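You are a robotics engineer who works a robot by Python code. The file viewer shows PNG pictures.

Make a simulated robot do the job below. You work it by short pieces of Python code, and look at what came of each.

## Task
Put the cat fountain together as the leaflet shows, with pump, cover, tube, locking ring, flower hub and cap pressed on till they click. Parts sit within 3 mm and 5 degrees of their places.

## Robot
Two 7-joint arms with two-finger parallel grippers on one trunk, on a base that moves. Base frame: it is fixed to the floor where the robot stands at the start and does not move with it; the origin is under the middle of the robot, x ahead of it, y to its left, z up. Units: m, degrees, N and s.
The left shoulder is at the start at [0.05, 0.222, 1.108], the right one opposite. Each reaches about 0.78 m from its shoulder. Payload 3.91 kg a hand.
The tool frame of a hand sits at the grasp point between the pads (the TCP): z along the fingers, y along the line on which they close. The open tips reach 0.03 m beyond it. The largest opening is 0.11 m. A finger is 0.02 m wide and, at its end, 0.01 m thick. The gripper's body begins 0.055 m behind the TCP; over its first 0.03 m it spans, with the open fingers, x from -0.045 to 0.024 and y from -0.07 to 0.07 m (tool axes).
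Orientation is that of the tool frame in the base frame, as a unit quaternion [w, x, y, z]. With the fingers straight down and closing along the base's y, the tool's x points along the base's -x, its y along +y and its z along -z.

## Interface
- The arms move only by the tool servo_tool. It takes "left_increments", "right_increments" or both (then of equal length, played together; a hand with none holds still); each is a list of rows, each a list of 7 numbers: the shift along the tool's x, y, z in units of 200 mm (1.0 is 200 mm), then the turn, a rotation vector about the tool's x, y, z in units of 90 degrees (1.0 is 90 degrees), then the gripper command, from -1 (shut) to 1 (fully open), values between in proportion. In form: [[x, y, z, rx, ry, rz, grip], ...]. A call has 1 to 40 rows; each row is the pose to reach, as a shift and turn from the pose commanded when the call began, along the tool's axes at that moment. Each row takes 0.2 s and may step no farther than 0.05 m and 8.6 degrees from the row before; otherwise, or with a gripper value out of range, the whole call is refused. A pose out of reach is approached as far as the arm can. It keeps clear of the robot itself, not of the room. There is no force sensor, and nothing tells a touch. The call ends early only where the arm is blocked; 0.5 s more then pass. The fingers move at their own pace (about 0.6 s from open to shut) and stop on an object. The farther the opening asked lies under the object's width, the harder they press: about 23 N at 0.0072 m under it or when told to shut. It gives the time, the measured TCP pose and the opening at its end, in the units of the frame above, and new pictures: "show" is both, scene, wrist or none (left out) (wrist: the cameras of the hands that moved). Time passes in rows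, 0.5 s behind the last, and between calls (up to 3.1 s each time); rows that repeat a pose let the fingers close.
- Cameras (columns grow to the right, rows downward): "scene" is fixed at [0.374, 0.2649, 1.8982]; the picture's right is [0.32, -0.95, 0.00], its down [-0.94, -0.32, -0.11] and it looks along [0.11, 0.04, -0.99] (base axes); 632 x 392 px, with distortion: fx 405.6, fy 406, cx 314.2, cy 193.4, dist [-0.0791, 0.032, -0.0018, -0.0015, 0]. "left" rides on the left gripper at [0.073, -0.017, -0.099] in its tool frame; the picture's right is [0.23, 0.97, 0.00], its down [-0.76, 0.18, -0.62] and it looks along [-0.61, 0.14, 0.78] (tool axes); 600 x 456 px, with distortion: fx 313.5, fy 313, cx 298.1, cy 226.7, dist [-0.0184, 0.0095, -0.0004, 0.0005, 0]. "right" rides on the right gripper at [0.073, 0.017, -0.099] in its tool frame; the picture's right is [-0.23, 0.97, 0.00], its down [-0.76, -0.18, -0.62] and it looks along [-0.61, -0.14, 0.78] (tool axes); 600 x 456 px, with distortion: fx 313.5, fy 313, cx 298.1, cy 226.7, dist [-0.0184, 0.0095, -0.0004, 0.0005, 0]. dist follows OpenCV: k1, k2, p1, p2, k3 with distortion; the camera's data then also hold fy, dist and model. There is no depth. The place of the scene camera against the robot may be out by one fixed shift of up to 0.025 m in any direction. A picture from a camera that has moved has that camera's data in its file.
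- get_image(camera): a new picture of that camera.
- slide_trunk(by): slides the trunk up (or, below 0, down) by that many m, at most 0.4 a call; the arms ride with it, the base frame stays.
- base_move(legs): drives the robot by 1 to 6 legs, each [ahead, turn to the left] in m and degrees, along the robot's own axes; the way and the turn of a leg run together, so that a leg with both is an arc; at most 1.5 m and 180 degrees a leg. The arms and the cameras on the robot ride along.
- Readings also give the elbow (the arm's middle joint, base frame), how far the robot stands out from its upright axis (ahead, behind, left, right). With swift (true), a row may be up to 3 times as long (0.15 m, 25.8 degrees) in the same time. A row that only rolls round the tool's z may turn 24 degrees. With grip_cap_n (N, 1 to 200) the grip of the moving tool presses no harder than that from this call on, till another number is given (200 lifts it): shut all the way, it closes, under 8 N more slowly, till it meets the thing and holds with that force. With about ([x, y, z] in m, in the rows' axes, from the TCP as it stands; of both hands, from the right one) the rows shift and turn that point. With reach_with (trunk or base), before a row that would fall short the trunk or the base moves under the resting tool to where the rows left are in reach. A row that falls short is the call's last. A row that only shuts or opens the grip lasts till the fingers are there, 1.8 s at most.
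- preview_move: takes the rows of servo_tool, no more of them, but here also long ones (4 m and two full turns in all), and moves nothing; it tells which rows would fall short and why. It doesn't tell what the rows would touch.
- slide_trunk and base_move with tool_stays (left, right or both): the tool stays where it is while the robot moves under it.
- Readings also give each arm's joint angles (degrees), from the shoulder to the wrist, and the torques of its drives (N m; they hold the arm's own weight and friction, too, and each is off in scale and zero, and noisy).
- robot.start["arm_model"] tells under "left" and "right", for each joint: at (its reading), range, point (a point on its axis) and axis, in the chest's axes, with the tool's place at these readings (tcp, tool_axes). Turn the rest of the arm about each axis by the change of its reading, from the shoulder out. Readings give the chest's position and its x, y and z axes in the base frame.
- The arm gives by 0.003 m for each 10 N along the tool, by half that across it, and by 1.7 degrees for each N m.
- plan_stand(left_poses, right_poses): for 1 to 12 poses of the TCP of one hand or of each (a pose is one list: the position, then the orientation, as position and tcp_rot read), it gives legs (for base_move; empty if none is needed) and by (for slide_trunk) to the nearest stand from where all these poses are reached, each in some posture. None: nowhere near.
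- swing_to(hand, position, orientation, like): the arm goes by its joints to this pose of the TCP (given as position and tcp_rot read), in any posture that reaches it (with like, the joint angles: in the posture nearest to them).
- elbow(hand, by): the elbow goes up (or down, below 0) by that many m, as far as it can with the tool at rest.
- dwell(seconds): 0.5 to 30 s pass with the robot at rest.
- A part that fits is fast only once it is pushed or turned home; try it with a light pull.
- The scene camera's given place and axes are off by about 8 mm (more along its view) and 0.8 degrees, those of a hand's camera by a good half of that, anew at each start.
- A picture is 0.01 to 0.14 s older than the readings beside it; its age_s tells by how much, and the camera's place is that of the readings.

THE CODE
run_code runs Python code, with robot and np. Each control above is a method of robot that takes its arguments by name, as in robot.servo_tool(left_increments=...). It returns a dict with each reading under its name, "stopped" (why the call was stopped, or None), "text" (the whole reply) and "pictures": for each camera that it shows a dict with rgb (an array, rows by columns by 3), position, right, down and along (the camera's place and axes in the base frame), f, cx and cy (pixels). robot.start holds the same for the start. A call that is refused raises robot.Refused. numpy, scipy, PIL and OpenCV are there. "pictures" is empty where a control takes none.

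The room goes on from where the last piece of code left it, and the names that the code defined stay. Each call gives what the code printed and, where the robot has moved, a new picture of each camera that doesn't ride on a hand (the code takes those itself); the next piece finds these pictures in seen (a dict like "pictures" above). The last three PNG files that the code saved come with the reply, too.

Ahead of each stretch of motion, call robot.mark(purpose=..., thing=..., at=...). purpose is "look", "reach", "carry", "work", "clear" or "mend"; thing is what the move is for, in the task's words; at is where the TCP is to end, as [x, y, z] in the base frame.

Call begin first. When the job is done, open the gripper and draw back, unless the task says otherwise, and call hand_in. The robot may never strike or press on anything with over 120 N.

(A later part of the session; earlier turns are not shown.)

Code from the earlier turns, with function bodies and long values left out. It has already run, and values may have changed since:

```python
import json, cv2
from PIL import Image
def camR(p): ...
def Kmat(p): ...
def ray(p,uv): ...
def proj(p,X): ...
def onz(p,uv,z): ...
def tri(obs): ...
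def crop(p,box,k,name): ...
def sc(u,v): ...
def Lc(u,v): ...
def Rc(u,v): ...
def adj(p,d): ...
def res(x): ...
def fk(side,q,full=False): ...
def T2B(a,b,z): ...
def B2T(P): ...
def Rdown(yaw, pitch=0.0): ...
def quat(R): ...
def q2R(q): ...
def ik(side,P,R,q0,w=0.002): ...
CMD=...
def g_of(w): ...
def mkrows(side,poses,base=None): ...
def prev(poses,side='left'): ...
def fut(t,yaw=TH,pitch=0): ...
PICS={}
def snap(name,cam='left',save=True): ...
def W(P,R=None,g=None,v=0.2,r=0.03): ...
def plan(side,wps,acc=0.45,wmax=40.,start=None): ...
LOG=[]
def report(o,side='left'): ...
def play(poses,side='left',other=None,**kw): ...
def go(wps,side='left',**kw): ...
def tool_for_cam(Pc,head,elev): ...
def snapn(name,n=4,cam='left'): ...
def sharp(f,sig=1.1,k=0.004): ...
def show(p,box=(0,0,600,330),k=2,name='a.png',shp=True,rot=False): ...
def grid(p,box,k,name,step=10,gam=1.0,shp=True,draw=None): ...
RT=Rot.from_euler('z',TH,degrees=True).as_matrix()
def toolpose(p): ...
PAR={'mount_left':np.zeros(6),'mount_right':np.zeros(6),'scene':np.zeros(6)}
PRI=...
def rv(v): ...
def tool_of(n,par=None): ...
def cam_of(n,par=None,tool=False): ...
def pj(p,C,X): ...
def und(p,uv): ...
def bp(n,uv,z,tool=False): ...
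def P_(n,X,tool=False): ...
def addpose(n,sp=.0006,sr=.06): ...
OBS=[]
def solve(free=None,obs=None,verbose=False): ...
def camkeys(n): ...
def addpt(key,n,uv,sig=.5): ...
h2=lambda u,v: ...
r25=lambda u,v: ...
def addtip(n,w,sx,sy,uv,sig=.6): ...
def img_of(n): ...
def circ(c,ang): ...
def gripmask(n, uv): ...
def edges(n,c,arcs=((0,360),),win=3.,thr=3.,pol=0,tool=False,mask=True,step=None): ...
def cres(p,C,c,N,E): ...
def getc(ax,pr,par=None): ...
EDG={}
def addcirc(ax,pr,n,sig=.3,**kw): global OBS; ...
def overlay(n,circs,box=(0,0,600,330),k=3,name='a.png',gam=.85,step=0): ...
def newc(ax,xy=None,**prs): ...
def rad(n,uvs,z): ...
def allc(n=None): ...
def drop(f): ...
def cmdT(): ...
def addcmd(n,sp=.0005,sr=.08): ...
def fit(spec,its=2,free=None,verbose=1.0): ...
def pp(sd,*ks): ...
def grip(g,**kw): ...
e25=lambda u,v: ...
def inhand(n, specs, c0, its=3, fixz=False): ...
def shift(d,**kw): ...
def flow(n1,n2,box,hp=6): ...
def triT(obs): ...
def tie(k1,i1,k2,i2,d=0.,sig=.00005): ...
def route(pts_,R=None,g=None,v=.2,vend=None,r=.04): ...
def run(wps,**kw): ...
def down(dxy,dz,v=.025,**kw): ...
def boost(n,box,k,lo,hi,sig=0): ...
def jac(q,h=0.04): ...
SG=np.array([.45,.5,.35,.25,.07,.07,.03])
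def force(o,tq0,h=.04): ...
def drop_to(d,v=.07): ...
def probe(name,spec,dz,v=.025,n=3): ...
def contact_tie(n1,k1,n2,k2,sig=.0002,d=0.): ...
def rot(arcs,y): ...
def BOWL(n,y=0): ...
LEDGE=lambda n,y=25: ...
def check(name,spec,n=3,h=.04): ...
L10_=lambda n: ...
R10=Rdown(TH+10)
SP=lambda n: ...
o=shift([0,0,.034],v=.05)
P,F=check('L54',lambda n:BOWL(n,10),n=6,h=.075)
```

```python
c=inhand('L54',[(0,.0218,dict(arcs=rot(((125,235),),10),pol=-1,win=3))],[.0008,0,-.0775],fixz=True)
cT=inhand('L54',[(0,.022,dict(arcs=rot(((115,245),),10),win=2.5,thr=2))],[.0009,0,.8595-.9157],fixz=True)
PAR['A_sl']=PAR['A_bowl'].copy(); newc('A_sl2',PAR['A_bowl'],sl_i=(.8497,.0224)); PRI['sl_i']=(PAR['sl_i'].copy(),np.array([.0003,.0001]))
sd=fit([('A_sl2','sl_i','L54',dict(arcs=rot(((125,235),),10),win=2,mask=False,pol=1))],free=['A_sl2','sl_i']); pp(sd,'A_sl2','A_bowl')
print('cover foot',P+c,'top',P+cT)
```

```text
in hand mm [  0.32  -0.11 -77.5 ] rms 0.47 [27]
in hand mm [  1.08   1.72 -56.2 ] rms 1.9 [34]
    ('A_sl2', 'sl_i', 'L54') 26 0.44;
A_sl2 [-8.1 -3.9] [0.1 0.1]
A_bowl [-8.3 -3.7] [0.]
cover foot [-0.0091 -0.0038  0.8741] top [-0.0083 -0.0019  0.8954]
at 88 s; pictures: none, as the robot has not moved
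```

```python
tq0=np.array(o['left_joint torques'])
o=drop_to(np.array([.0007,.0001,.9182-P[2]]),v=.04)
P,F=check('L55',lambda n:BOWL(n,10),h=.075)
if P[2]<.9192 and F[2]<3.5:
    robot.mark(purpose='work',thing='cover',at=list(map(float,T2B(*P[:2],.916))))
    tq0=np.array(o['left_joint torques'])
    o=shift([0,0,.9050-cmdT()[2]],v=.025)
    P,F=check('L56',lambda n:BOWL(n,10),h=.075)
    o=shift([0,0,.9180-cmdT()[2]],v=.04)
    P,F=check('L57',lambda n:BOWL(n,10),n=5,h=.075)
    for nm,box in dict(tube=(288,232,322,262),cage=(255,95,350,112),ledge=(90,120,140,200)).items(): print(nm,flow('L56','L57',box))
```

```text
t 89.0 stopped None | T [-0.0086 -0.0035  0.9187] err mm [-0.2  0.8  0.1] deg [ 0.09 -0.33  0.03] w 0.019
   q [59.4, 80.8, -61.9, 81.4, 85.6, -87.0, 44.1] tq [7.08, 6.24, 6.84, 0.33, -0.02, 0.11, -0.1] elbow [-0.26  0.14  1.12] chest z 1.1487
["left joints allow a turn about the tool's z of: [210.0, -120.0]"]
    ('A_bowl', 'ledge_i', 'L55') 45 1.0;    ('A_bowl', 'bowl_ro', 'L55') 50 1.78;
L55 tool [-0.0085 -0.0035  0.918 ] cmd [-0.0086 -0.0043  0.9186] F [-0.6  0.2  1.3]
t 89.9 stopped None | T [-0.0089 -0.0028  0.9151] err mm [-0.8  1.3 10.1] deg [ 0.23 -0.41  0.29] w 0.019
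   q [58.7, 80.8, -61.9, 81.3, 85.5, -86.1, 44.1] tq [0.74, 2.15, 0.72, 0.24, -0.03, 0.68, -0.01] elbow [-0.26  0.14  1.12] chest z 1.1494
["left joints allow a turn about the tool's z of: [210.0, -120.0]"]
    ('A_bowl', 'ledge_i', 'L56') 46 1.18;    ('A_bowl', 'bowl_ro', 'L56') 51 1.76;
L56 tool [-0.0091 -0.0034  0.9157] cmd [-0.0086 -0.0043  0.905 ] F [-1.9  1.3 21.3]
t 90.8 stopped None | T [-0.009  -0.0023  0.918 ] err mm [-1.1  1.8  0. ] deg [ 0.06 -0.22  0.03] w 0.019
   q [59.0, 80.9, -61.5, 81.5, 85.5, -87.0, 44.1] tq [7.44, 6.25, 6.08, 0.37, 0.03, 0.04, -0.09] elbow [-0.26  0.14  1.12] chest z 1.1486
["left joints allow a turn about the tool's z of: [210.0, -120.0]"]
    ('A_bowl', 'ledge_i', 'L57') 46 1.1;    ('A_bowl', 'bowl_ro', 'L57') 50 1.82;
L57 tool [-0.0088 -0.0035  0.9179] cmd [-0.0086 -0.0043  0.918 ] F [ 0.3 -0.   0.6]
tube [0.07 0.01 0.99]
cage [-0.34 -1.07  0.98]
ledge [ 1.14 -4.64  0.96]
at 91 s; pictures: scene
```

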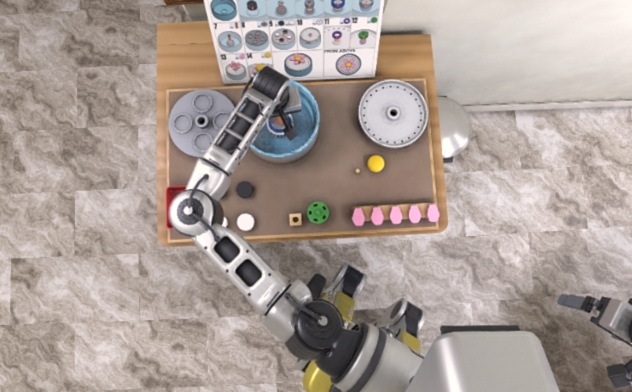

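```python
robot.mark(purpose='work',thing='cover',at=list(map(float,T2B(-.0083,-.0037,.8905))))
o=shift([0,0,-.003],v=.03)
o=grip(g_of(.0245))
tq0=np.array(o['left_joint torques'])
C_=CMD['left'][0]; dz=.8935-cmdT()[2]
o=go([W(C_+RT@[.0004,0,dz],v=.06,r=.002),W(C_+RT@[.0004,0,dz-.016],v=.025)])
P,F=check('L58',lambda n:LEDGE(n,10),h=.03)
grid(PICS['L58'],(225,100,385,300),5,'a.png',step=10,gam=.8);
```

```text
t 91.3 stopped None | T [-0.0088 -0.0031  0.9176] err mm [-0.6  1.1  2.6] deg [ 0.17 -0.19  0.03] w 0.019
   q [58.8, 80.8, -61.6, 81.4, 85.5, -86.7, 44.1] tq [6.0, 5.65, 5.22, 0.32, -0.01, 0.13, -0.12] elbow [-0.26  0.14  1.12] chest z 1.1489
["left joints allow a turn about the tool's z of: [210.0, -120.0]"]
t 92.0 stopped None | T [-0.0098 -0.0038  0.9144] err mm [-1.2  0.1 -0.6] deg [-0.03  0.11  0.03] w 0.0251
   q [58.7, 80.6, -61.7, 81.2, 85.6, -86.8, 44.0] tq [7.99, 6.26, 6.46, 0.93, -0.03, 0.0, -0.07] elbow [-0.26  0.14  1.12] chest z 1.1488
["left joints allow a turn about the tool's z of: [210.0, -120.0]"]
t 93.5 stopped None | T [-0.0069 -0.0039  0.8899] err mm [ 1.1  0.8 12.4] deg [ 0.06 -0.22  0.18] w 0.0251
   q [55.7, 79.5, -62.6, 79.3, 85.4, -82.5, 43.3] tq [-0.03, 2.05, 0.03, -0.17, -0.2, 0.69, -0.07] elbow [-0.26  0.14  1.12] chest z 1.1499
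["left joints allow a turn about the tool's z of: [210.0, -120.0]"]
    ('A_bowl', 'ledge_i', 'L58') 46 0.88;
L58 tool [-0.008  -0.0032  0.8901] cmd [-0.0082 -0.0043  0.8775] F [-3.2  0.8 24.7]
at 93 s; pictures: scene, a.png
```

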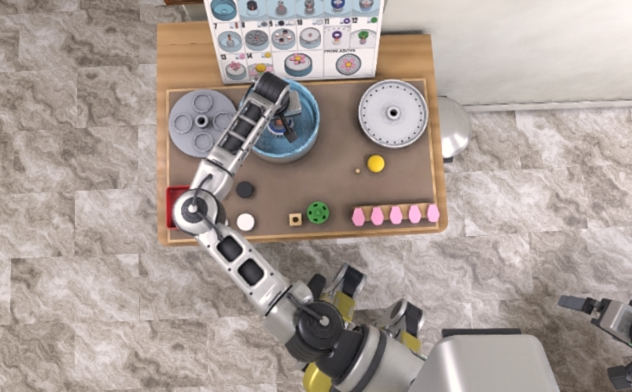

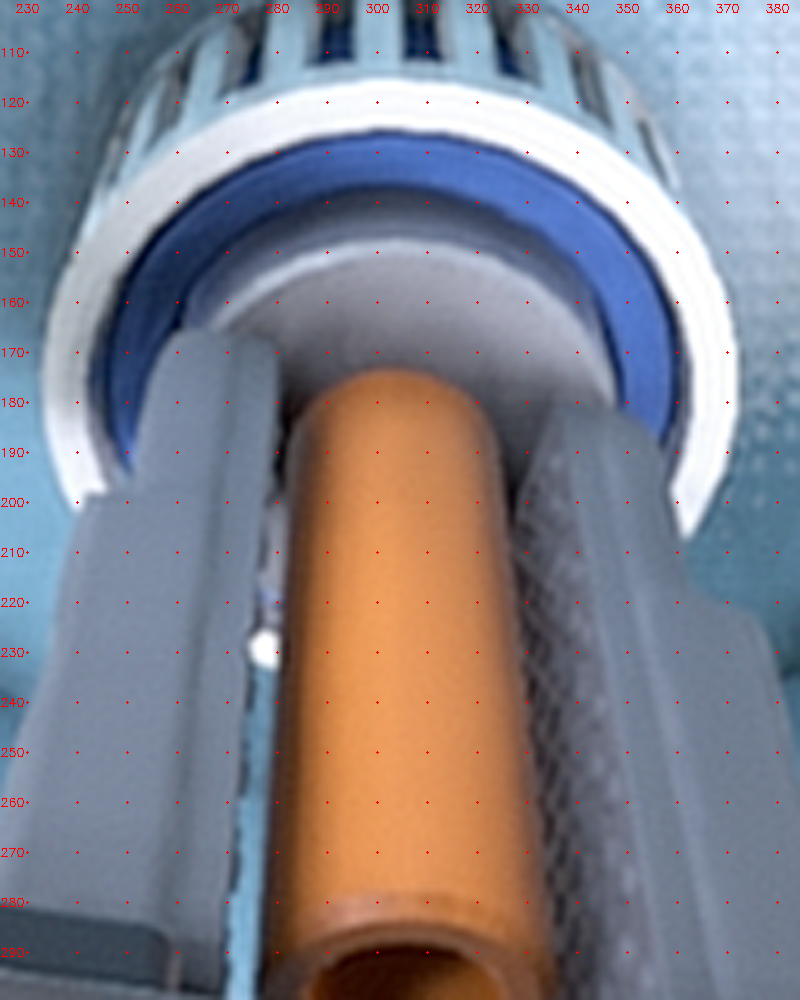

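```python
o=shift([0,0,.8935-cmdT()[2]],v=.04)
o=grip(-1.); tq0=np.array(o['left_joint torques'])
P0_,F=check('L59',lambda n:LEDGE(n,10),h=.03)
o=shift([0,0,.0024],v=.02)
P,F=check('L60',lambda n:LEDGE(n,10),n=5,h=.03)
for nm,box in dict(tube=(280,275,330,300),cage=(260,108,345,130),ledge=(60,120,120,200)).items(): print(nm,flow('L59','L60',box))
```

```text
t 94.5 stopped None | T [-0.0088 -0.0014  0.8928] err mm [-1.6  2.5 -0.7] deg [-0.03  0.11  0.03] w 0.0251
   q [56.0, 79.9, -62.2, 80.2, 85.4, -83.5, 43.7] tq [8.0, 7.56, 6.6, 1.1, 0.07, -0.01, -0.04] elbow [-0.25  0.14  1.12] chest z 1.1493
["left joints allow a turn about the tool's z of: [210.0, -120.0]"]
t 95.6 stopped None | T [-0.0089 -0.0018  0.8932] err mm [-1.5  2.1 -0.3] deg [-0.03  0.11  0.03] w 0.0192
   q [56.0, 79.9, -62.2, 80.1, 85.5, -83.4, 43.7] tq [6.05, 8.25, 5.64, 0.03, -0.3, -0.07, -0.16] elbow [-0.25  0.14  1.12] chest z 1.1494
["left joints allow a turn about the tool's z of: [210.0, -120.0]"]
    ('A_bowl', 'ledge_i', 'L59') 46 0.51;
L59 tool [-0.0085 -0.0035  0.8932] cmd [-0.0082 -0.0043  0.8935] F [0. 0. 0.]
t 96.1 stopped None | T [-0.0087 -0.0017  0.8932] err mm [-1.4  2.2 -2.7] deg [-0.03  0.11  0.03] w 0.0192
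   q [56.0, 80.0, -62.1, 80.2, 85.5, -83.5, 43.7] tq [8.36, 9.96, 6.96, 0.12, -0.46, -0.59, -0.08] elbow [-0.25  0.14  1.12] chest z 1.1493
["left joints allow a turn about the tool's z of: [210.0, -120.0]"]
    ('A_bowl', 'ledge_i', 'L60') 46 0.56;
L60 tool [-0.0084 -0.0034  0.8933] cmd [-0.0082 -0.0043  0.8959] F [ 1.6 -1.7 -7.2]
tube [ 0.   -0.09  1.  ]
cage [-0.05 -0.02  1.  ]
ledge [ 0.04 -0.1   1.  ]
at 96 s; pictures: scene
```

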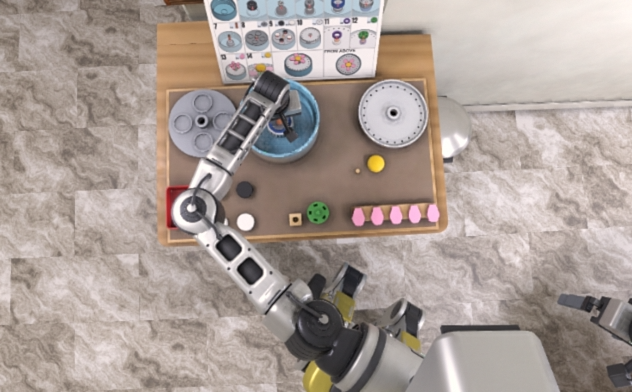

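```python
tqf=np.array([7.7,7.2,6.5,1.0,.04,.02,-.06])
for o_,c_ in LOG[-3:]: print(o_['t'],force(o_,tqf,.03))
o_=LOG[-1][0]; J=jac(o_['left_joint angles'],0.0); dt=np.array(o_['left_joint torques'])-tqf
A=np.vstack([-J/SG[:,None],np.diag([0,0,0,1/.3,1/.3,1/.1])]); print('wrench at TCP',np.linalg.lstsq(A,np.r_[dt/SG,np.zeros(6)],rcond=None)[0])
for n in ('L58','L59','L60'):
    P=tool_of(n)[0]; c=inhand(n,[(0,.022,dict(arcs=rot(((125,235),),10),win=2.5,thr=2))],np.r_[PAR['A_bowl'],PAR['covin_t'][0]]-P,fixz=True); print(n,P+c)
```

```text
94.5 (array([ 0.2,  0. , -0.8]), array([ 0.1,  0.4, -0.3,  0.2,  0. ,  0.1,  0.7]))
95.6 (array([-0.6, -1.8,  3. ]), array([-1. ,  1.2,  0.5, -1.3,  0.9,  0.3, -3.3]))
96.1 (array([ 1. , -3.5, -4.2]), array([ 0. ,  0.5, -0.2, -0.4,  0.3,  0.1, -0.7]))
wrench at TCP [ 1.187  -4.1205 -4.1384  0.0254 -0.0054  0.0182]
in hand mm [ -0.32  -0.45 -30.63] rms 0.77 [33]
L58 [-0.0084 -0.0037  0.8595]
in hand mm [  0.15  -0.15 -33.73] rms 0.37 [32]
L59 [-0.0083 -0.0036  0.8595]
in hand mm [  0.12  -0.15 -33.74] rms 0.37 [32]
L60 [-0.0083 -0.0036  0.8595]
at 96 s; pictures: none, as the robot has not moved
```

```python
a_,b_,_=cmdT()
robot.mark(purpose='clear',thing='tube',at=list(map(float,T2B(a_,b_,.975))))
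o=play([(CMD['left'][0],R10,g_of(.04))]+plan('left',[W(T2B(a_,b_,.975),g=g_of(.05))],start=[CMD['left'][0],R10,g_of(.04)]))
p=snapn('L61',5); addcmd('L61')
newc('A_top',PAR['A_bowl'],tubein_i=(.9266,.0061),cagein_o=(.855,.0344)); tie('tubein_i',1,'tube_i',1)
PAR['A_cg']=PAR['A_bowl'].copy(); tie('cagein_o',1,'cage_o',1)
PRI['tubein_i']=(np.array([.8605+.0655,.0061]),np.array([.0005,.01]))
sd=fit(BOWL('L61',10)+[('A_top','tubein_i','L61',dict(win=3,pol=1)),('A_top','tubein_i','L58',dict(arcs=rot(((130,230),),10),win=3,pol=1,mask=False)),('A_bowl','covin_t','L61',dict(arcs=rot(((50,310),),10),win=2,thr=2)),('A_cg','cagein_o','L61',dict(arcs=rot(((40,130),(230,320)),10),win=3,pol=-1))],its=3)
pp(sd,'A_bowl','A_top','tubein_i','covin_t','A_cg','cagein_o','pose_L61','A_tray','tray_ho','tray_hi')
overlay('L61',[getc('A_top','tubein_i'),getc('A_bowl','covin_t'),getc('A_cg','cagein_o')],box=(235,50,375,200),k=7);
```

```text
t 98.0 stopped None | T [-0.0079 -0.0025  0.9755] err mm [-0.3  1.8  0.5] deg [ 0.03 -0.11  0.18] w 0.0503
   q [63.7, 80.8, -56.1, 81.7, 84.8, -97.2, 44.0] tq [7.8, 5.1, 6.51, 0.64, -0.04, -0.05, -0.12] elbow [-0.26  0.14  1.13] chest z 1.1494
["left joints allow a turn about the tool's z of: [210.0, -120.0]"]
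    ('A_bowl', 'ledge_i', 'L61') 45 0.9;    ('A_bowl', 'bowl_ro', 'L61') 48 1.19;    ('A_top', 'tubein_i', 'L61') 28 0.36;    ('A_top', 'tubein_i', 'L58') 11 0.34;    ('A_bowl', 'covin_t', 'L61') 57 0.44;    ('A_cg', 'cagein_o', 'L61') 60 0.21;
A_bowl [-8.2 -3.7] [0.3 0.2]
A_top [-7.9 -3.5] [0.4 0.2]
tubein_i [926.    6.1] [0.4 0. ]
covin_t [859.4  22. ] [0.5 0. ]
A_cg [-8.3 -4.1] [0.4 0.2]
cagein_o [855.1  34.5] [0.9 0.1]
pose_L61 [-1.   0.4 -0.8  1.   0.2 -0.8] [0.1 0.1 0.2 0.8 0.8 0.9]
A_tray [  7.9 202.9] [0.7 0.6]
tray_ho [841.7  17.1] [0.9 0.1]
tray_hi [842.    9.6] [0.9 0.1]
at 98 s; pictures: scene, a.png
```

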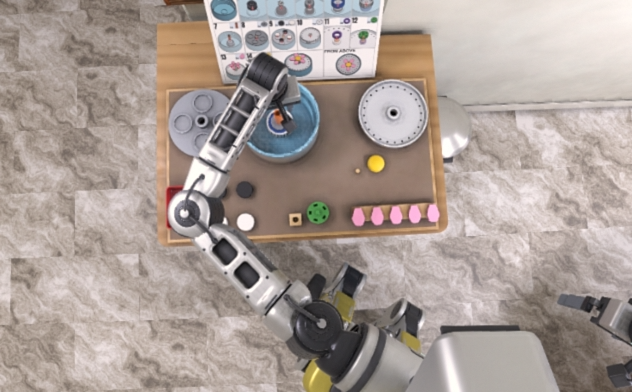

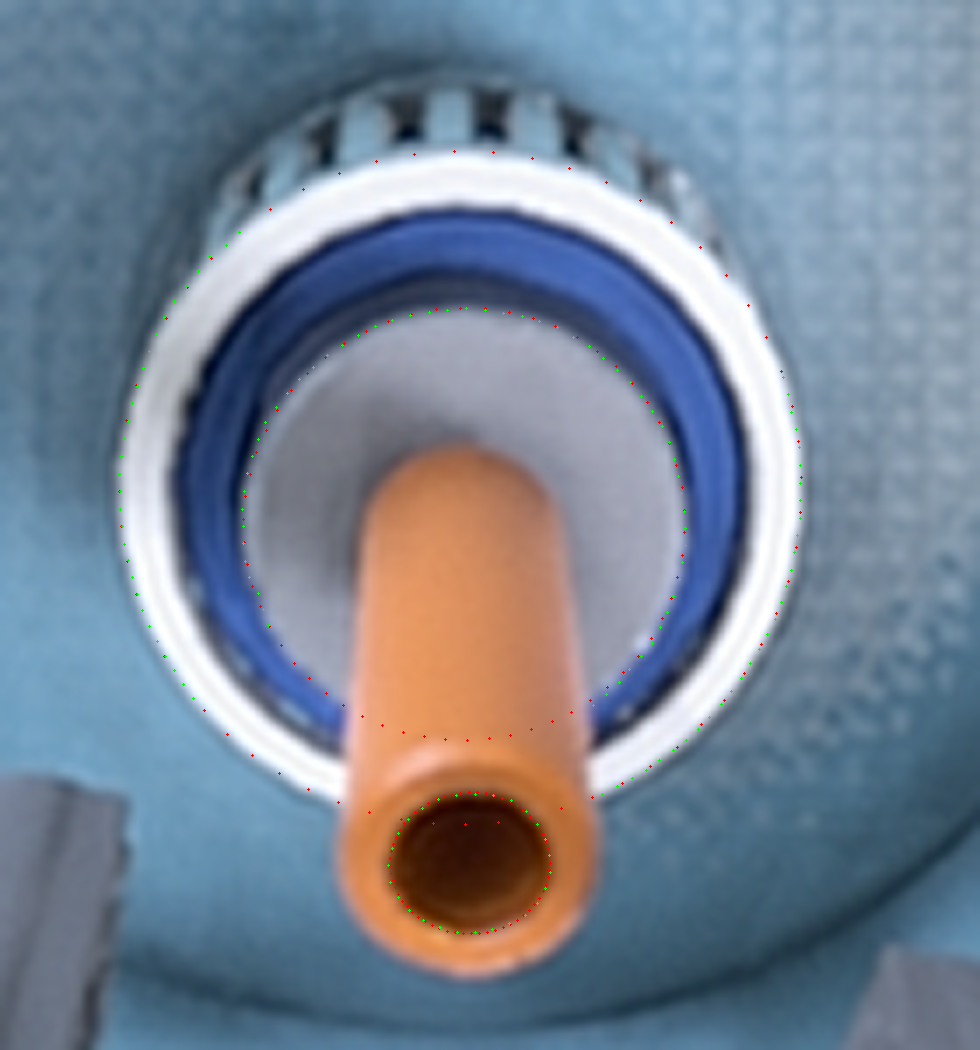

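```python
ya,yb=PAR['A_tray']; a_,b_,_=cmdT()
robot.mark(purpose='reach',thing='filter tray',at=list(map(float,T2B(ya,yb,.857))))
o=run([W(T2B(ya,yb,.97),g=g_of(.048),r=.05),W(T2B(ya,yb,.91))])
p=snapn('L62',6); addcmd('L62')
overlay('L62',[getc('A_tray','tray_ho'),getc('A_tray','tray_hi'),getc('A_bowl','bowl_ro')],k=2.5,gam=1.2);
```

```text
t 100.3 stopped None | T [0.0081 0.2041 0.9079] err mm [-0.2  1.2 -2.1] deg [-0.17  0.19  0.18] w 0.0482
   q [52.4, 85.3, -59.1, 46.1, 92.5, -83.5, 4.4] tq [5.43, 10.24, 4.73, 0.29, -0.07, -0.01, -0.03] elbow [-0.27  0.16  1.13] chest z 1.1494
["left joints allow a turn about the tool's z of: [170.0, -160.0]"]
at 100 s; pictures: scene, a.png
```

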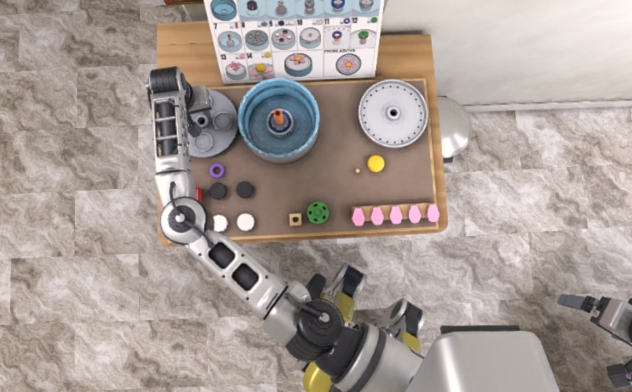

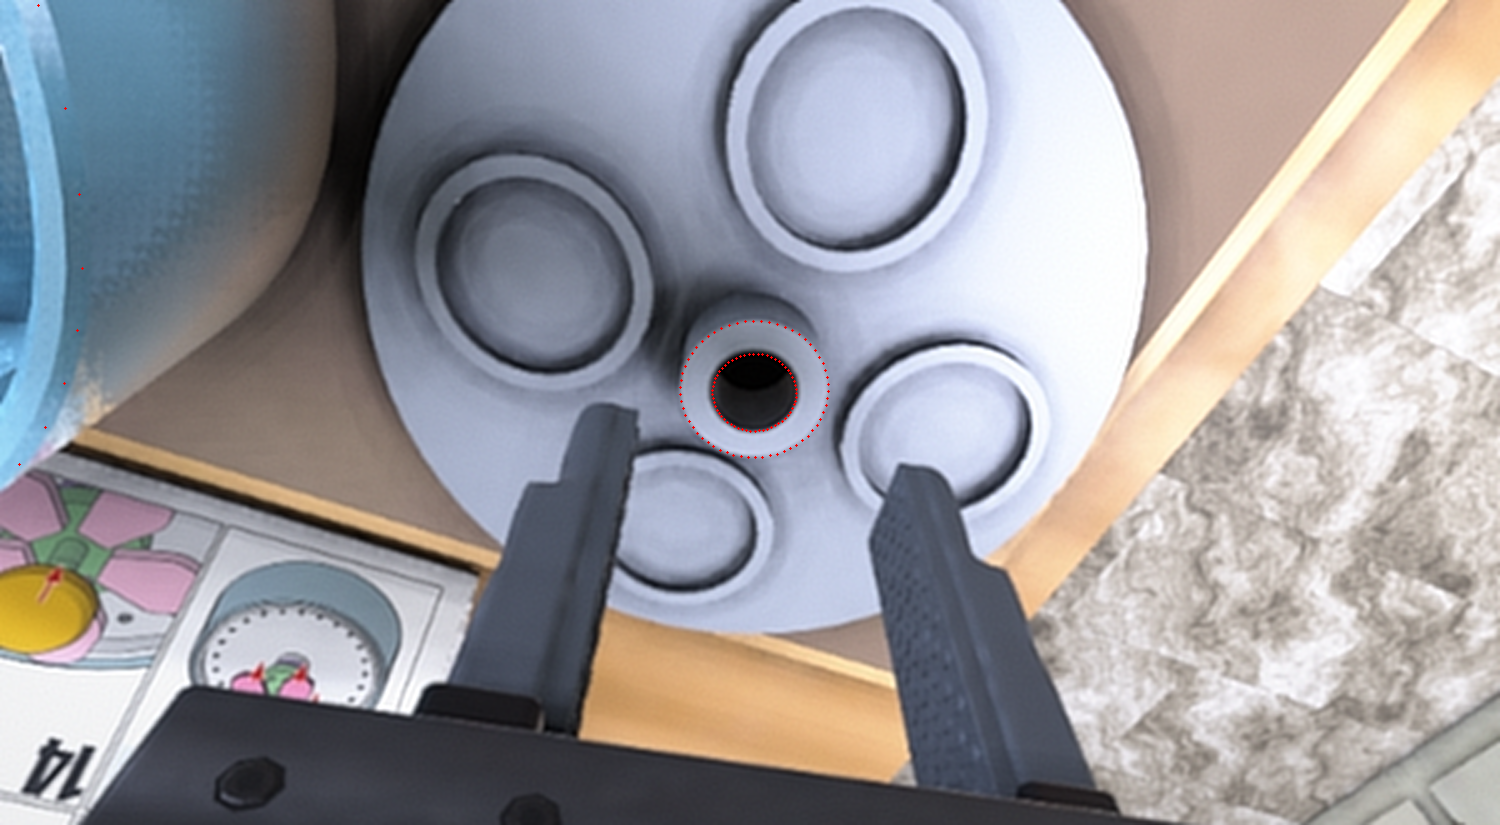

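```python
pk62={0:[(618,520),(690,449),(774,525),(700,603)],1:[(839,440),(960,342),(1050,420),(985,515)],2:[(726,130),(988,120),(850,271),(770,15)],3:[(416,255),(520,155),(654,290),(555,390)]}
pk3={0:[(247,393),(320,337),(369,358),(295,416)],1:[(49,465),(150,397),(193,415),(90,494)],2:[(57,610),(175,511),(224,545),(105,641)]}
for k in pk3:
    for z in (.822,.826): print(k,rad('L62',[e25(*u) for u in pk62[k]],z),rad('L3',[r25(*u) for u in pk3[k]],z))
print(3,rad('L62',[e25(*u) for u in pk62[3]],.824))
for z in (.818,.822): print('edge',rad('L62',[e25(362,260),e25(440,10),e25(1148,260),e25(1075,20),e25(750,633),e25(480,530)],z))
```

```text
0 [0.064  0.2085 0.822  0.0254] [0.0658 0.2059 0.822  0.0277]
0 [0.0613 0.2077 0.826  0.0249] [0.0626 0.2027 0.826  0.0273]
1 [0.0103 0.2596 0.822  0.0283] [0.0112 0.2622 0.822  0.0276]
1 [0.0086 0.2577 0.826  0.0277] [0.0087 0.2581 0.826  0.0272]
2 [-0.0462  0.2034  0.822   0.0279] [-0.0433  0.2076  0.822   0.0276]
2 [-0.0466  0.2027  0.826   0.0273] [-0.0451  0.2043  0.826   0.0272]
3 [0.0096 0.1484 0.824  0.0273]
edge [0.0098 0.2034 0.818  0.0968]
edge [0.0082 0.2027 0.822  0.0947]
at 100 s; pictures: none, as the robot has not moved
```

```python
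for k,xy in enumerate([(.0620,.2035),(.008,.2572),(-.0463,.2028),(.0085,.1486)]): newc('A_pk%d'%k,xy)
newc('A_tray',pk_o=(.826,.0273),pk_i=(.826,.0227),tray_e=(.8225,.0945),tray_hb=(.8225,.0171)); tie('tray_hb',0,'tray_e',0,sig=.0005); tie('tray_hb',1,'tray_ho',1,sig=.0001)
spec=[('A_tray','tray_hi','L62',dict(win=3,pol=1)),('A_tray','tray_ho','L62',dict(arcs=((80,300),),win=3,pol=-1)),('A_tray','tray_e','L62',dict(arcs=((-30,110),(260,300)),win=4)),('A_tray','tray_e','L3',dict(arcs=((10,80),),win=4)),('A_tray','tray_e','L1',dict(arcs=((-60,0),),win=3))]
for k in range(4): spec+=[('A_pk%d'%k,'pk_i','L62',dict(win=2.5,pol=1,thr=4))]
for k in range(3): spec+=[('A_pk%d'%k,'pk_i','L3',dict(win=1.5,pol=1,thr=4))]
spec+=[('A_pk2','pk_i','L1',dict(win=1.5,pol=1,thr=3)),('A_pk3','pk_i','L1',dict(win=1.5,pol=1,thr=3))]
sd=fit(spec,its=3)
pp(sd,'A_tray','tray_hi','tray_ho','tray_e','pk_i','A_pk0','A_pk1','A_pk2','A_pk3','pose_L62','mat','mount_left','white_t','black_t')
for k in range(4):
    E=EDG[('c','A_pk%d'%k,'pk_i','L62')]; print(k,rad('L62',E,PAR['pk_i'][0]),PAR['A_pk%d'%k]-PAR['A_tray'])
overlay('L62',[getc('A_tray',k) for k in ('tray_hi','tray_ho','tray_e','tray_hb')]+[getc('A_pk%d'%k,'pk_i') for k in range(4)],box=(135,0,470,265),k=4,gam=1.2);
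```

```text
('A_tray', 'tray_hi', 'L62') 42 0.49;    ('A_tray', 'tray_ho', 'L62') 44 0.89;    ('A_tray', 'tray_e', 'L62') 41 0.49;    ('A_tray', 'tray_e', 'L3') 24 2.29;    ('A_tray', 'tray_e', 'L1') 20 2.61;    ('A_pk0', 'pk_i', 'L62') 50 0.21;    ('A_pk1', 'pk_i', 'L62') 61 0.2;    ('A_pk2', 'pk_i', 'L62') 111 0.24;    ('A_pk3', 'pk_i', 'L62') 100 0.16;    ('A_pk0', 'pk_i', 'L3') 38 0.5;    ('A_pk1', 'pk_i', 'L3') 45 0.43;    ('A_pk2', 'pk_i', 'L3') 61 0.24;    ('A_pk2', 'pk_i', 'L1') 51 0.2;    ('A_pk3', 'pk_i', 'L1') 41 0.38;
A_tray [  7.4 202.4] [0.4 0.4]
tray_hi [842.8  10. ] [0.6 0. ]
tray_ho [842.5  17. ] [0.6 0.1]
tray_e [824.7  93.4] [0.7 0.3]
pk_i [829.6  22.2] [0.6 0. ]
A_pk0 [ 61.1 202.3] [0.5 0.4]
A_pk1 [  7.2 256. ] [0.4 0.4]
A_pk2 [-46.4 202.2] [0.4 0.3]
A_pk3 [  7.6 148.5] [0.4 0.3]
pose_L62 [-0.1 -0.2  0.3  0.3 -2.1 -0.6] [0.3 0.3 0.3 0.7 0.8 0.8]
mat [811.1   0. ] [0.5 1. ]
mount_left [ 6.2 -3.6 -1.2 -0.2 -6.8  5.7] [0.3 0.2 0.4 0.5 0.5 0.6]
white_t [822.1  22.4] [0.5 0. ]
black_t [822.1  21.9] [0.6 0.1]
0 [0.0611 0.2024 0.8296 0.0222] [ 0.0537 -0.    ]
1 [0.0072 0.256  0.8296 0.0222] [-0.0002  0.0537]
2 [-0.0464  0.2022  0.8296  0.0223] [-0.0538 -0.0002]
3 [0.0075 0.1485 0.8296 0.0222] [ 0.0001 -0.0539]
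at 100 s; pictures: a.png
```

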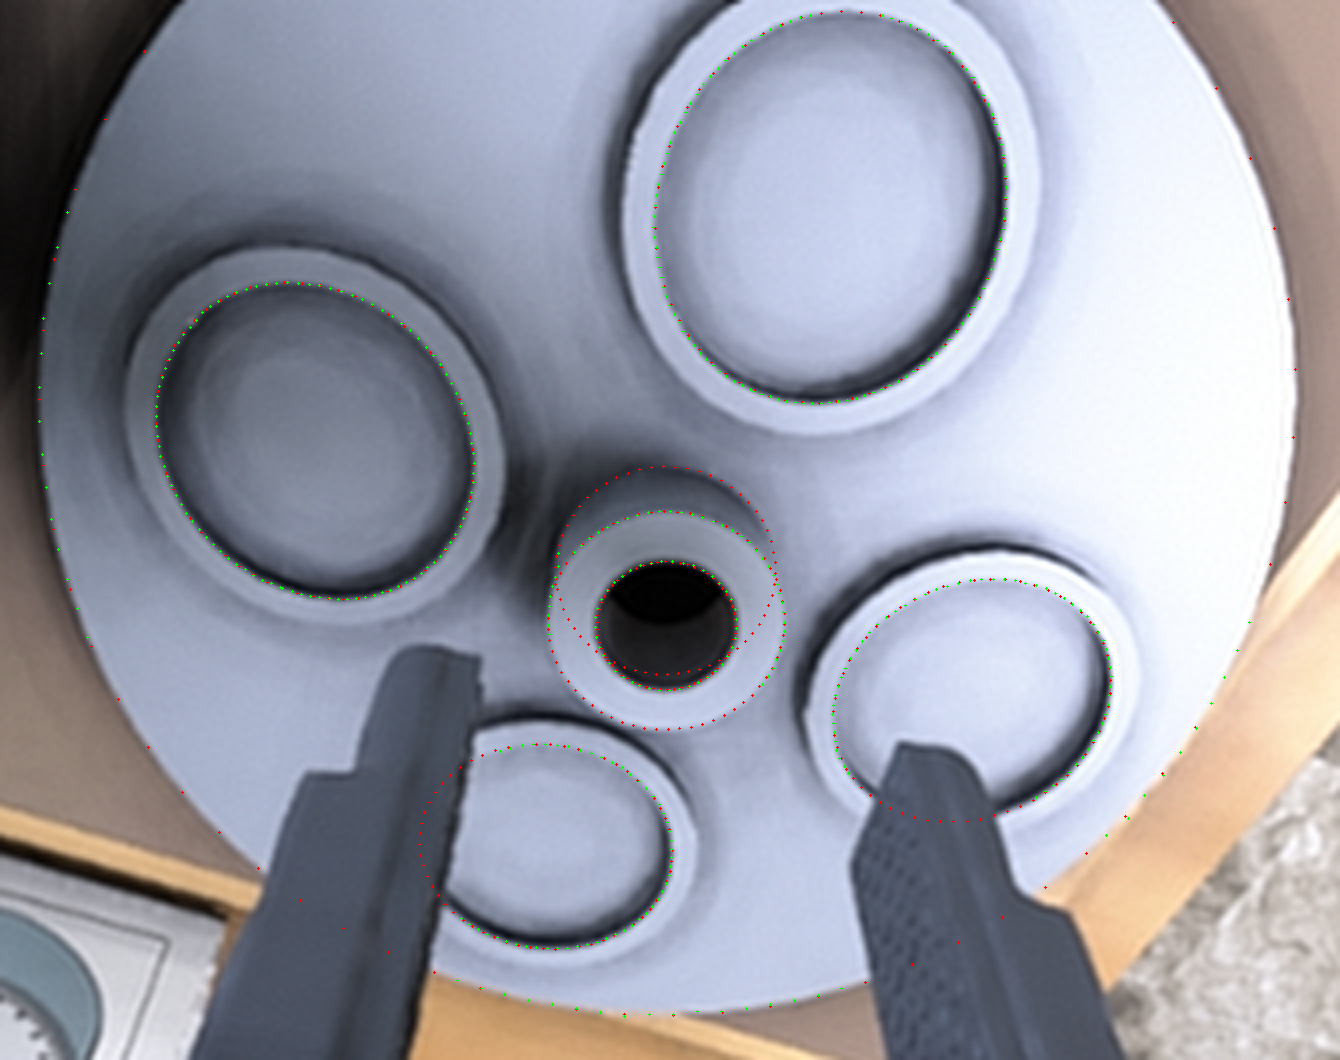

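```python
drop(lambda l:l in [('c','A_tray','tray_e','L3'),('c','A_tray','tray_e','L1')]); solve()
for z in (.811,.816,.820,.824):
    E=edges('L62',np.r_[PAR['A_tray'],z,.010],arcs=rot(((-35,35),),10),win=3,thr=1,pol=1)
    if len(E)>2: X=bp('L62',E,z); print(z,len(E),np.linalg.norm(X[:,:2]-PAR['A_tray'],axis=1).mean())
Image.fromarray(np.hstack([grid(PICS['L1'],(455,80,560,200),6,None,gam=.7),grid(PICS['L3'],(430,40,535,160),6,None,gam=.7)])).save('a.png')
P,_=tool_of('L62'); d=np.r_[PAR['A_tray'],.8608]-P; print(d,P)
```

```text
0.816 8 0.012090387260096126
0.82 8 0.01046895749406767
0.824 8 0.00871128458397346
[-0.0006 -0.0014 -0.0479] [0.008  0.2038 0.9087]
at 100 s; pictures: a.png
```

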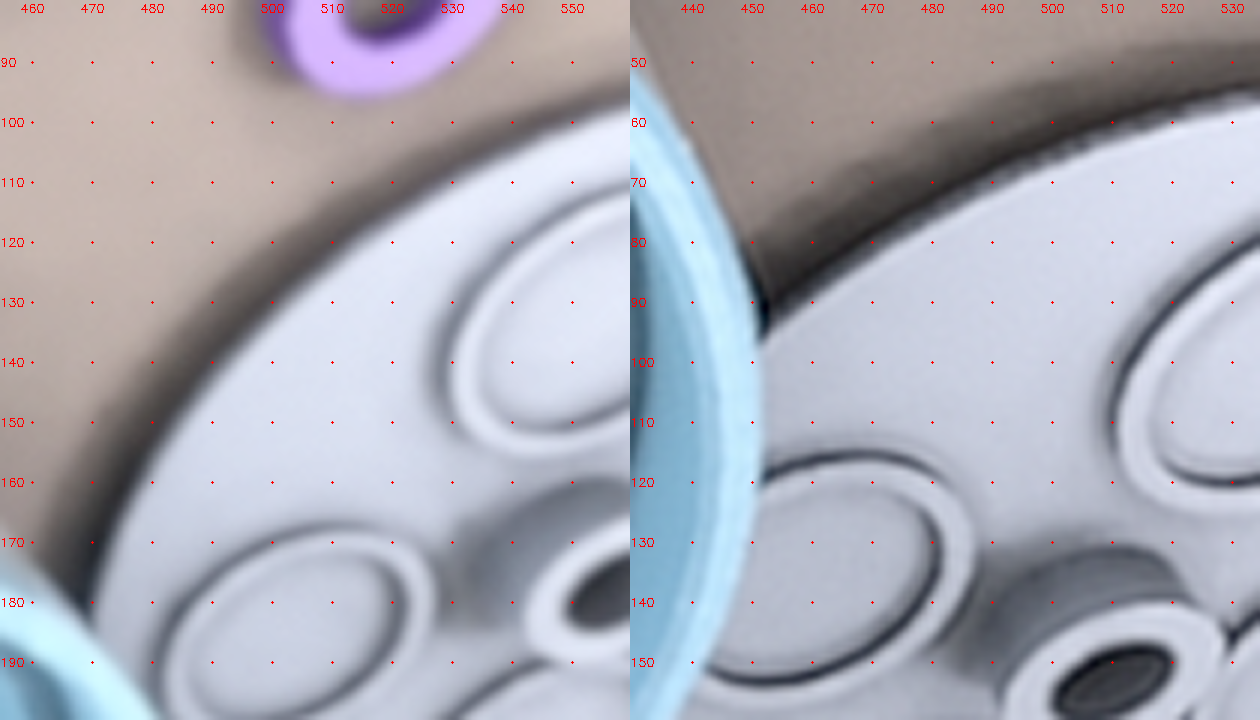

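```python
d[2]=.8612-P[2]
o=drop_to(d,v=.1)
o=grip(-1.)
p=snapn('L63',4); addcmd('L63')
assert 0.029<o['left_width']<0.036
sd=fit([('A_pk%d'%k,'pk_i','L63',dict(win=3,pol=1,thr=4)) for k in (1,2,3)]+[('A_tray','tray_hi','L63',dict(win=3,pol=1,mask=False))],free=['pose_L63'])
P,_=tool_of('L63'); print(P,cmdT(),PAR['A_tray'])
ab,bb=PAR['A_top']; a_,b_,_=cmdT()
robot.mark(purpose='carry',thing='filter tray',at=list(map(float,T2B(ab,bb,.904))))
o=run([W(T2B(a_,b_,.988),r=.03,v=.16),W(T2B(ab,bb,.988),r=.006,v=.16),W(T2B(ab,bb,.978),v=.06)])
p=snapn('L64',6); addcmd('L64'); show(p,k=2.5)
```

```text
t 101.5 stopped None | T [0.0067 0.2031 0.8617] err mm [-1.2  1.2 -0.8] deg [-0.17  0.19  0.18] w 0.0482
   q [46.5, 82.3, -61.1, 43.0, 97.0, -76.6, 2.9] tq [5.25, 11.46, 4.25, -0.18, -0.01, -0.02, -0.02] elbow [-0.27  0.15  1.12] chest z 1.1494
["left joints allow a turn about the tool's z of: [170.0, -170.0]"]
t 102.1 stopped None | T [0.0067 0.2031 0.8619] err mm [-1.2  1.2 -0.6] deg [-0.17  0.19  0.18] w 0.0326
   q [46.5, 82.3, -61.1, 43.0, 96.9, -76.6, 3.0] tq [5.37, 11.03, 4.49, -0.19, -0.08, -0.06, -0.02] elbow [-0.27  0.15  1.12] chest z 1.1494
["left joints allow a turn about the tool's z of: [170.0, -170.0]"]
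    ('A_pk1', 'pk_i', 'L63') 46 0.29;    ('A_pk2', 'pk_i', 'L63') 120 0.29;    ('A_pk3', 'pk_i', 'L63') 103 0.27;    ('A_tray', 'tray_hi', 'L63') 49 0.8;
[0.007  0.2025 0.8613] [0.0073 0.2015 0.8625] [0.0074 0.2024]
t 105.2 stopped None | T [-0.0083 -0.0025  0.9773] err mm [-0.7  0.8 -0.7] deg [-0.17  0.19  0.18] w 0.0326
   q [58.6, 80.0, -49.2, 81.3, 83.5, -99.0, 43.5] tq [7.57, 6.56, 6.53, 0.84, -0.07, 0.12, -0.1] elbow [-0.26  0.14  1.12] chest z 1.1494
["left joints allow a turn about the tool's z of: [210.0, -120.0]"]
at 105 s; pictures: scene, a.png
```

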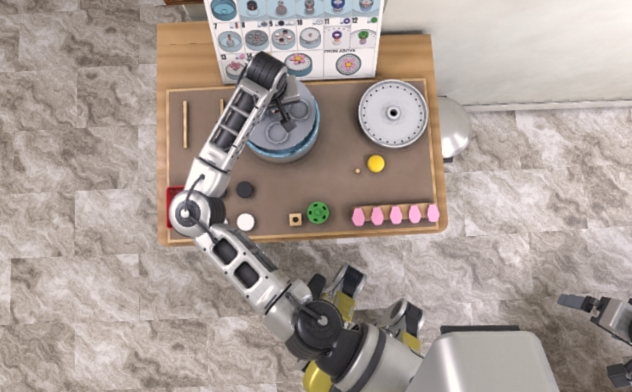

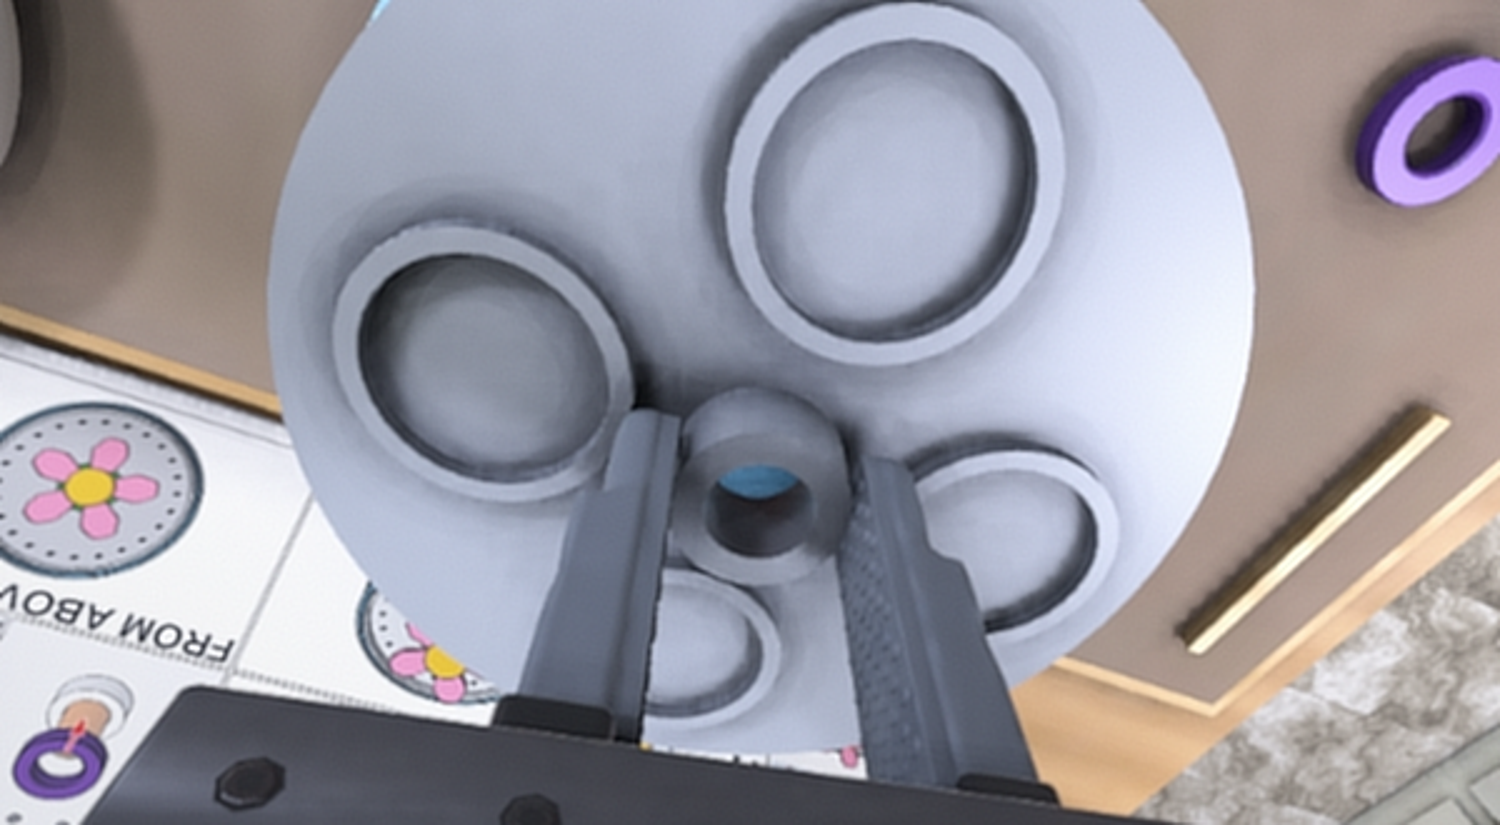

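```python
for nm,box in dict(pk2=(285,0,430,150),pk3=(130,85,245,200),pk1=(385,175,450,255),hub=(272,170,338,232)).items(): print(nm,flow('L63','L64',box))
# leaflet plane from points seen in two pictures
def leaf_pt(n,uv,pl):
    C=cam_of(n); d=(und(PICS[n],[uv])@C[1].T)[0]; t=(pl[0]+pl[1]*(C[0][2]-.81)-C[0][0])/(d[0]-pl[1]*d[2]); return C[0]+t*d
print(triT([('L33',e25(538,610)),('L33',e25(538,610))]) if 0 else '')
Image.fromarray(np.vstack([grid(PICS[n],(0,0,600,330),2,None,step=50) for n in ('L61','L64')])).save('a.png')
```

```text
pk2 [-0.48  0.    0.93]
pk3 [ 0.01 -0.05  0.92]
pk1 [-0.36 -0.19  0.96]
hub [-0.07 -0.01  0.37]
at 105 s; pictures: a.png
```

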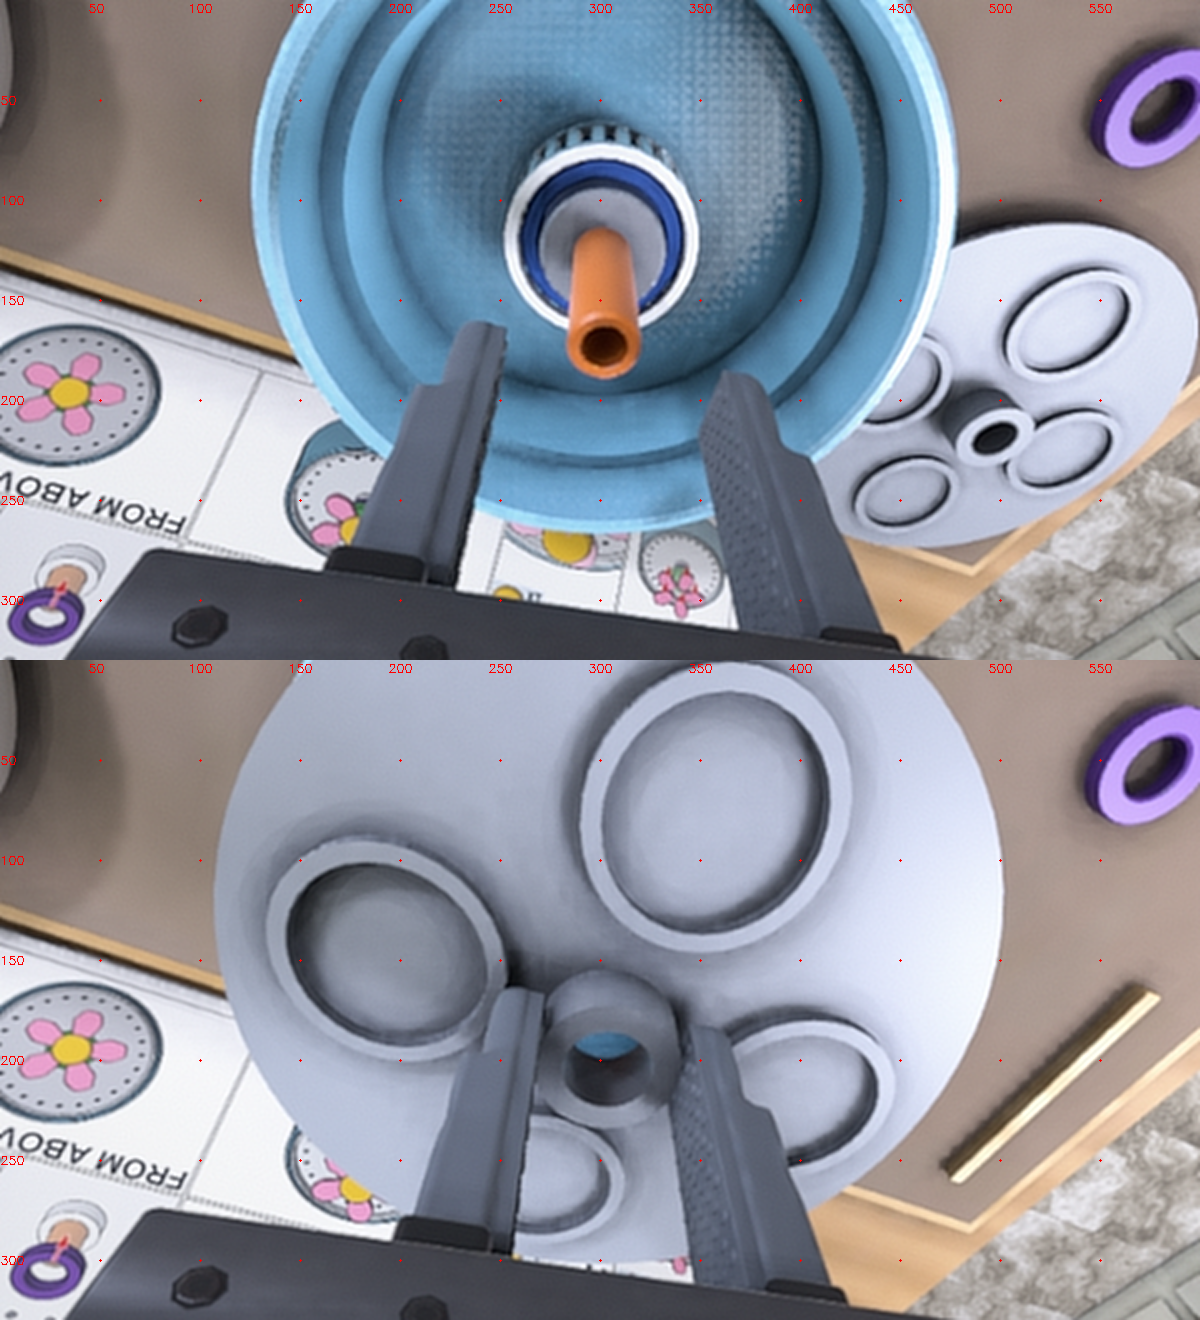

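```python
LEAF=(.128,.53)
PATCH=[((545,22,598,86),.818),((10,172,70,226),'leaf'),((5,232,90,268),'leaf'),((12,280,44,322),'leaf'),((470,268,505,294),.815),((520,250,570,300),0.0)]
def relpose(n0,n1,patches,add=True):
    addpose(n1)
    for box,z in patches:
        f=flow(n0,n1,box); c0=np.array([(box[0]+box[2]-1)/2,(box[1]+box[3]-1)/2])
        X=leaf_pt(n0,c0,LEAF) if z=='leaf' else bp(n0,[c0],z)[0]
        if f[2]<.85: print('skip',box,f); continue
        uv=c0+f[:2]
        OBS.append((['pose_'+n1],(lambda X,uv:lambda par:(pj(PICS[n1],cam_of(n1,par),X)[0]-uv)/.15)(X,uv),('rel',n0,n1,box)))
    sd=solve(free=['pose_'+n1])
    print([np.round(o_[1](PAR),1).tolist() for o_ in OBS if o_[2][0]=='rel' and o_[2][2]==n1],sd['pose_'+n1]*1e3)
    P,R_=tool_of(n1); print(n1,P,np.degrees(cv2.Rodrigues(R_@(RT.T@CMD['left'][1]).T)[0].ravel()),'cmd',cmdT()); return P
P=relpose('L61','L64',PATCH)
P63,R63=tool_of('L63'); hand_t=R63.T@(np.r_[PAR['A_tray'],.821]-P63); hand=tool_of('L64')[1]@hand_t; print(hand,P+hand,PAR['A_top'],PAR['A_bowl'])
```

```text
skip (470, 268, 505, 294) [-1.25 -1.54  0.78]
[[-0.0, -0.3], [0.8, -0.1], [0.3, 0.2], [-0.6, 0.3], [-0.2, 0.1]] [0.1379 0.1102 0.0828 0.3063 0.5582 0.2499]
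L64 [-0.0079 -0.0019  0.9774] [-0.1081  0.2387  0.0792] cmd [-0.0079 -0.0034  0.978 ]
[ 0.0004 -0.0001 -0.0403] [-0.0075 -0.0021  0.9371] [-0.0079 -0.0034] [-0.0082 -0.0037]
at 105 s; pictures: none, as the robot has not moved
```

```python
tq0=np.array(o['left_joint torques'])
o=drop_to(np.array([-.0004,-.0012,.9222-(P[2]+hand[2])]),v=.03)
p=snapn('L65',4); addpose('L65',sp=.001,sr=.1)
RING=lambda n:[('A_ring','ring_i',n,dict(pol=1,win=3)),('A_ring','ring_o',n,dict(arcs=((20,150),),win=3))]
sd=fit(RING('L61')+RING('L64'),free=['A_ring','ring_i','ring_o']); pp(sd,'A_ring','ring_i','ring_o')
print(toolpose(PICS['L65'])[0],cmdT(),force(o,tq0))
for nm,box in dict(pk2=(285,0,430,150),pk3=(130,85,245,200),pk1=(385,175,450,255)).items(): print(nm,flow('L64','L65',box))
grid(PICS['L65'],(260,150,350,240),8,'a.png');
```

```text
t 106.2 stopped None | T [-0.0079 -0.0034  0.9625] err mm [-0.   1.4 -0.6] deg [-0.31  0.27  0.18] w 0.0326
   q [56.7, 80.0, -49.9, 81.4, 83.7, -96.5, 43.6] tq [7.49, 7.02, 6.53, 1.16, -0.02, 0.13, -0.05] elbow [-0.26  0.14  1.12] chest z 1.1494
["left joints allow a turn about the tool's z of: [210.0, -120.0]"]
    ('A_ring', 'ring_i', 'L61') 35 0.75;    ('A_ring', 'ring_o', 'L61') 13 0.61;    ('A_ring', 'ring_i', 'L64') 41 0.92;    ('A_ring', 'ring_o', 'L64') 14 0.61;
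A_ring [-122.   170.1] [0.  0.1]
ring_i [819.   10.5] [0.1 0. ]
ring_o [820.   18.5] [0.2 0.1]
[-0.0078 -0.0031  0.9624] [-0.0083 -0.0046  0.9631] (array([ 0.1,  0.2, -0.3]), array([-0.4,  1. , -0.2,  1. , -0.1,  0.2,  1.7]))
pk2 [0.03 0.   1.  ]
pk3 [-0.01 -0.    1.  ]
pk1 [0.   0.02 1.  ]
at 106 s; pictures: scene, a.png
```

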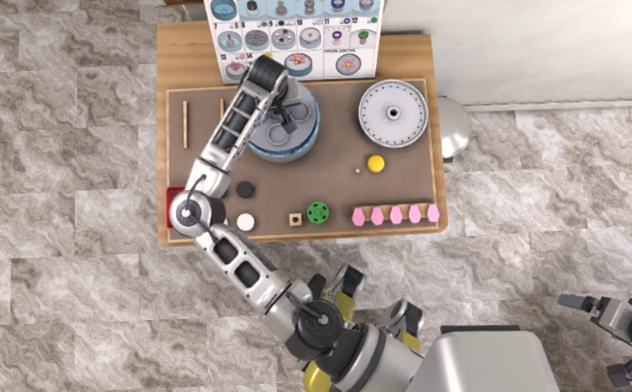

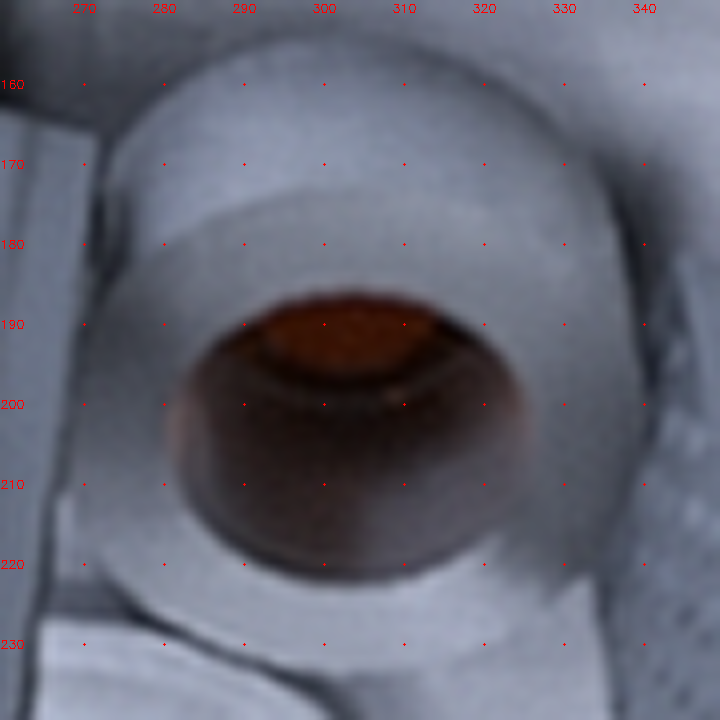

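```python
o=shift([-.0002,0,.9035-cmdT()[2]],v=.045)
P,F=check('L66',lambda n:BOWL(n,10)[1:]+[('A_top','tubein_i',n,dict(win=3,pol=1,mask=False))],h=.04)
for nm,box in dict(pk2=(285,0,430,150),pk3=(130,85,245,200),pk1=(385,175,450,255)).items(): print(nm,flow('L64','L66',box))
print('plate bottom',P+hand,PAR['ledge_i']); show(PICS['L66'],k=2.5)
```

```text
t 108.1 stopped None | T [-0.0082 -0.0027  0.9051] err mm [-0.4  1.9  1.6] deg [-0.05 -0.25  0.03] w 0.0326
   q [54.6, 80.3, -58.6, 81.0, 84.9, -85.4, 43.8] tq [6.47, 6.04, 5.35, 0.21, -0.07, 0.22, -0.14] elbow [-0.26  0.14  1.12] chest z 1.1492
["left joints allow a turn about the tool's z of: [210.0, -120.0]"]
    ('A_bowl', 'bowl_ro', 'L66') 45 0.65;    ('A_top', 'tubein_i', 'L66') 33 0.51;
L66 tool [-0.0089 -0.0033  0.9052] cmd [-0.0085 -0.0046  0.9035] F [-0.5  0.   3.9]
pk2 [0.72 0.   0.97]
pk3 [ 0.12 -0.43  0.92]
pk1 [-0.08  0.11  0.88]
plate bottom [-0.0084 -0.0034  0.8649] [0.8645 0.0869]
at 108 s; pictures: scene, a.png
```

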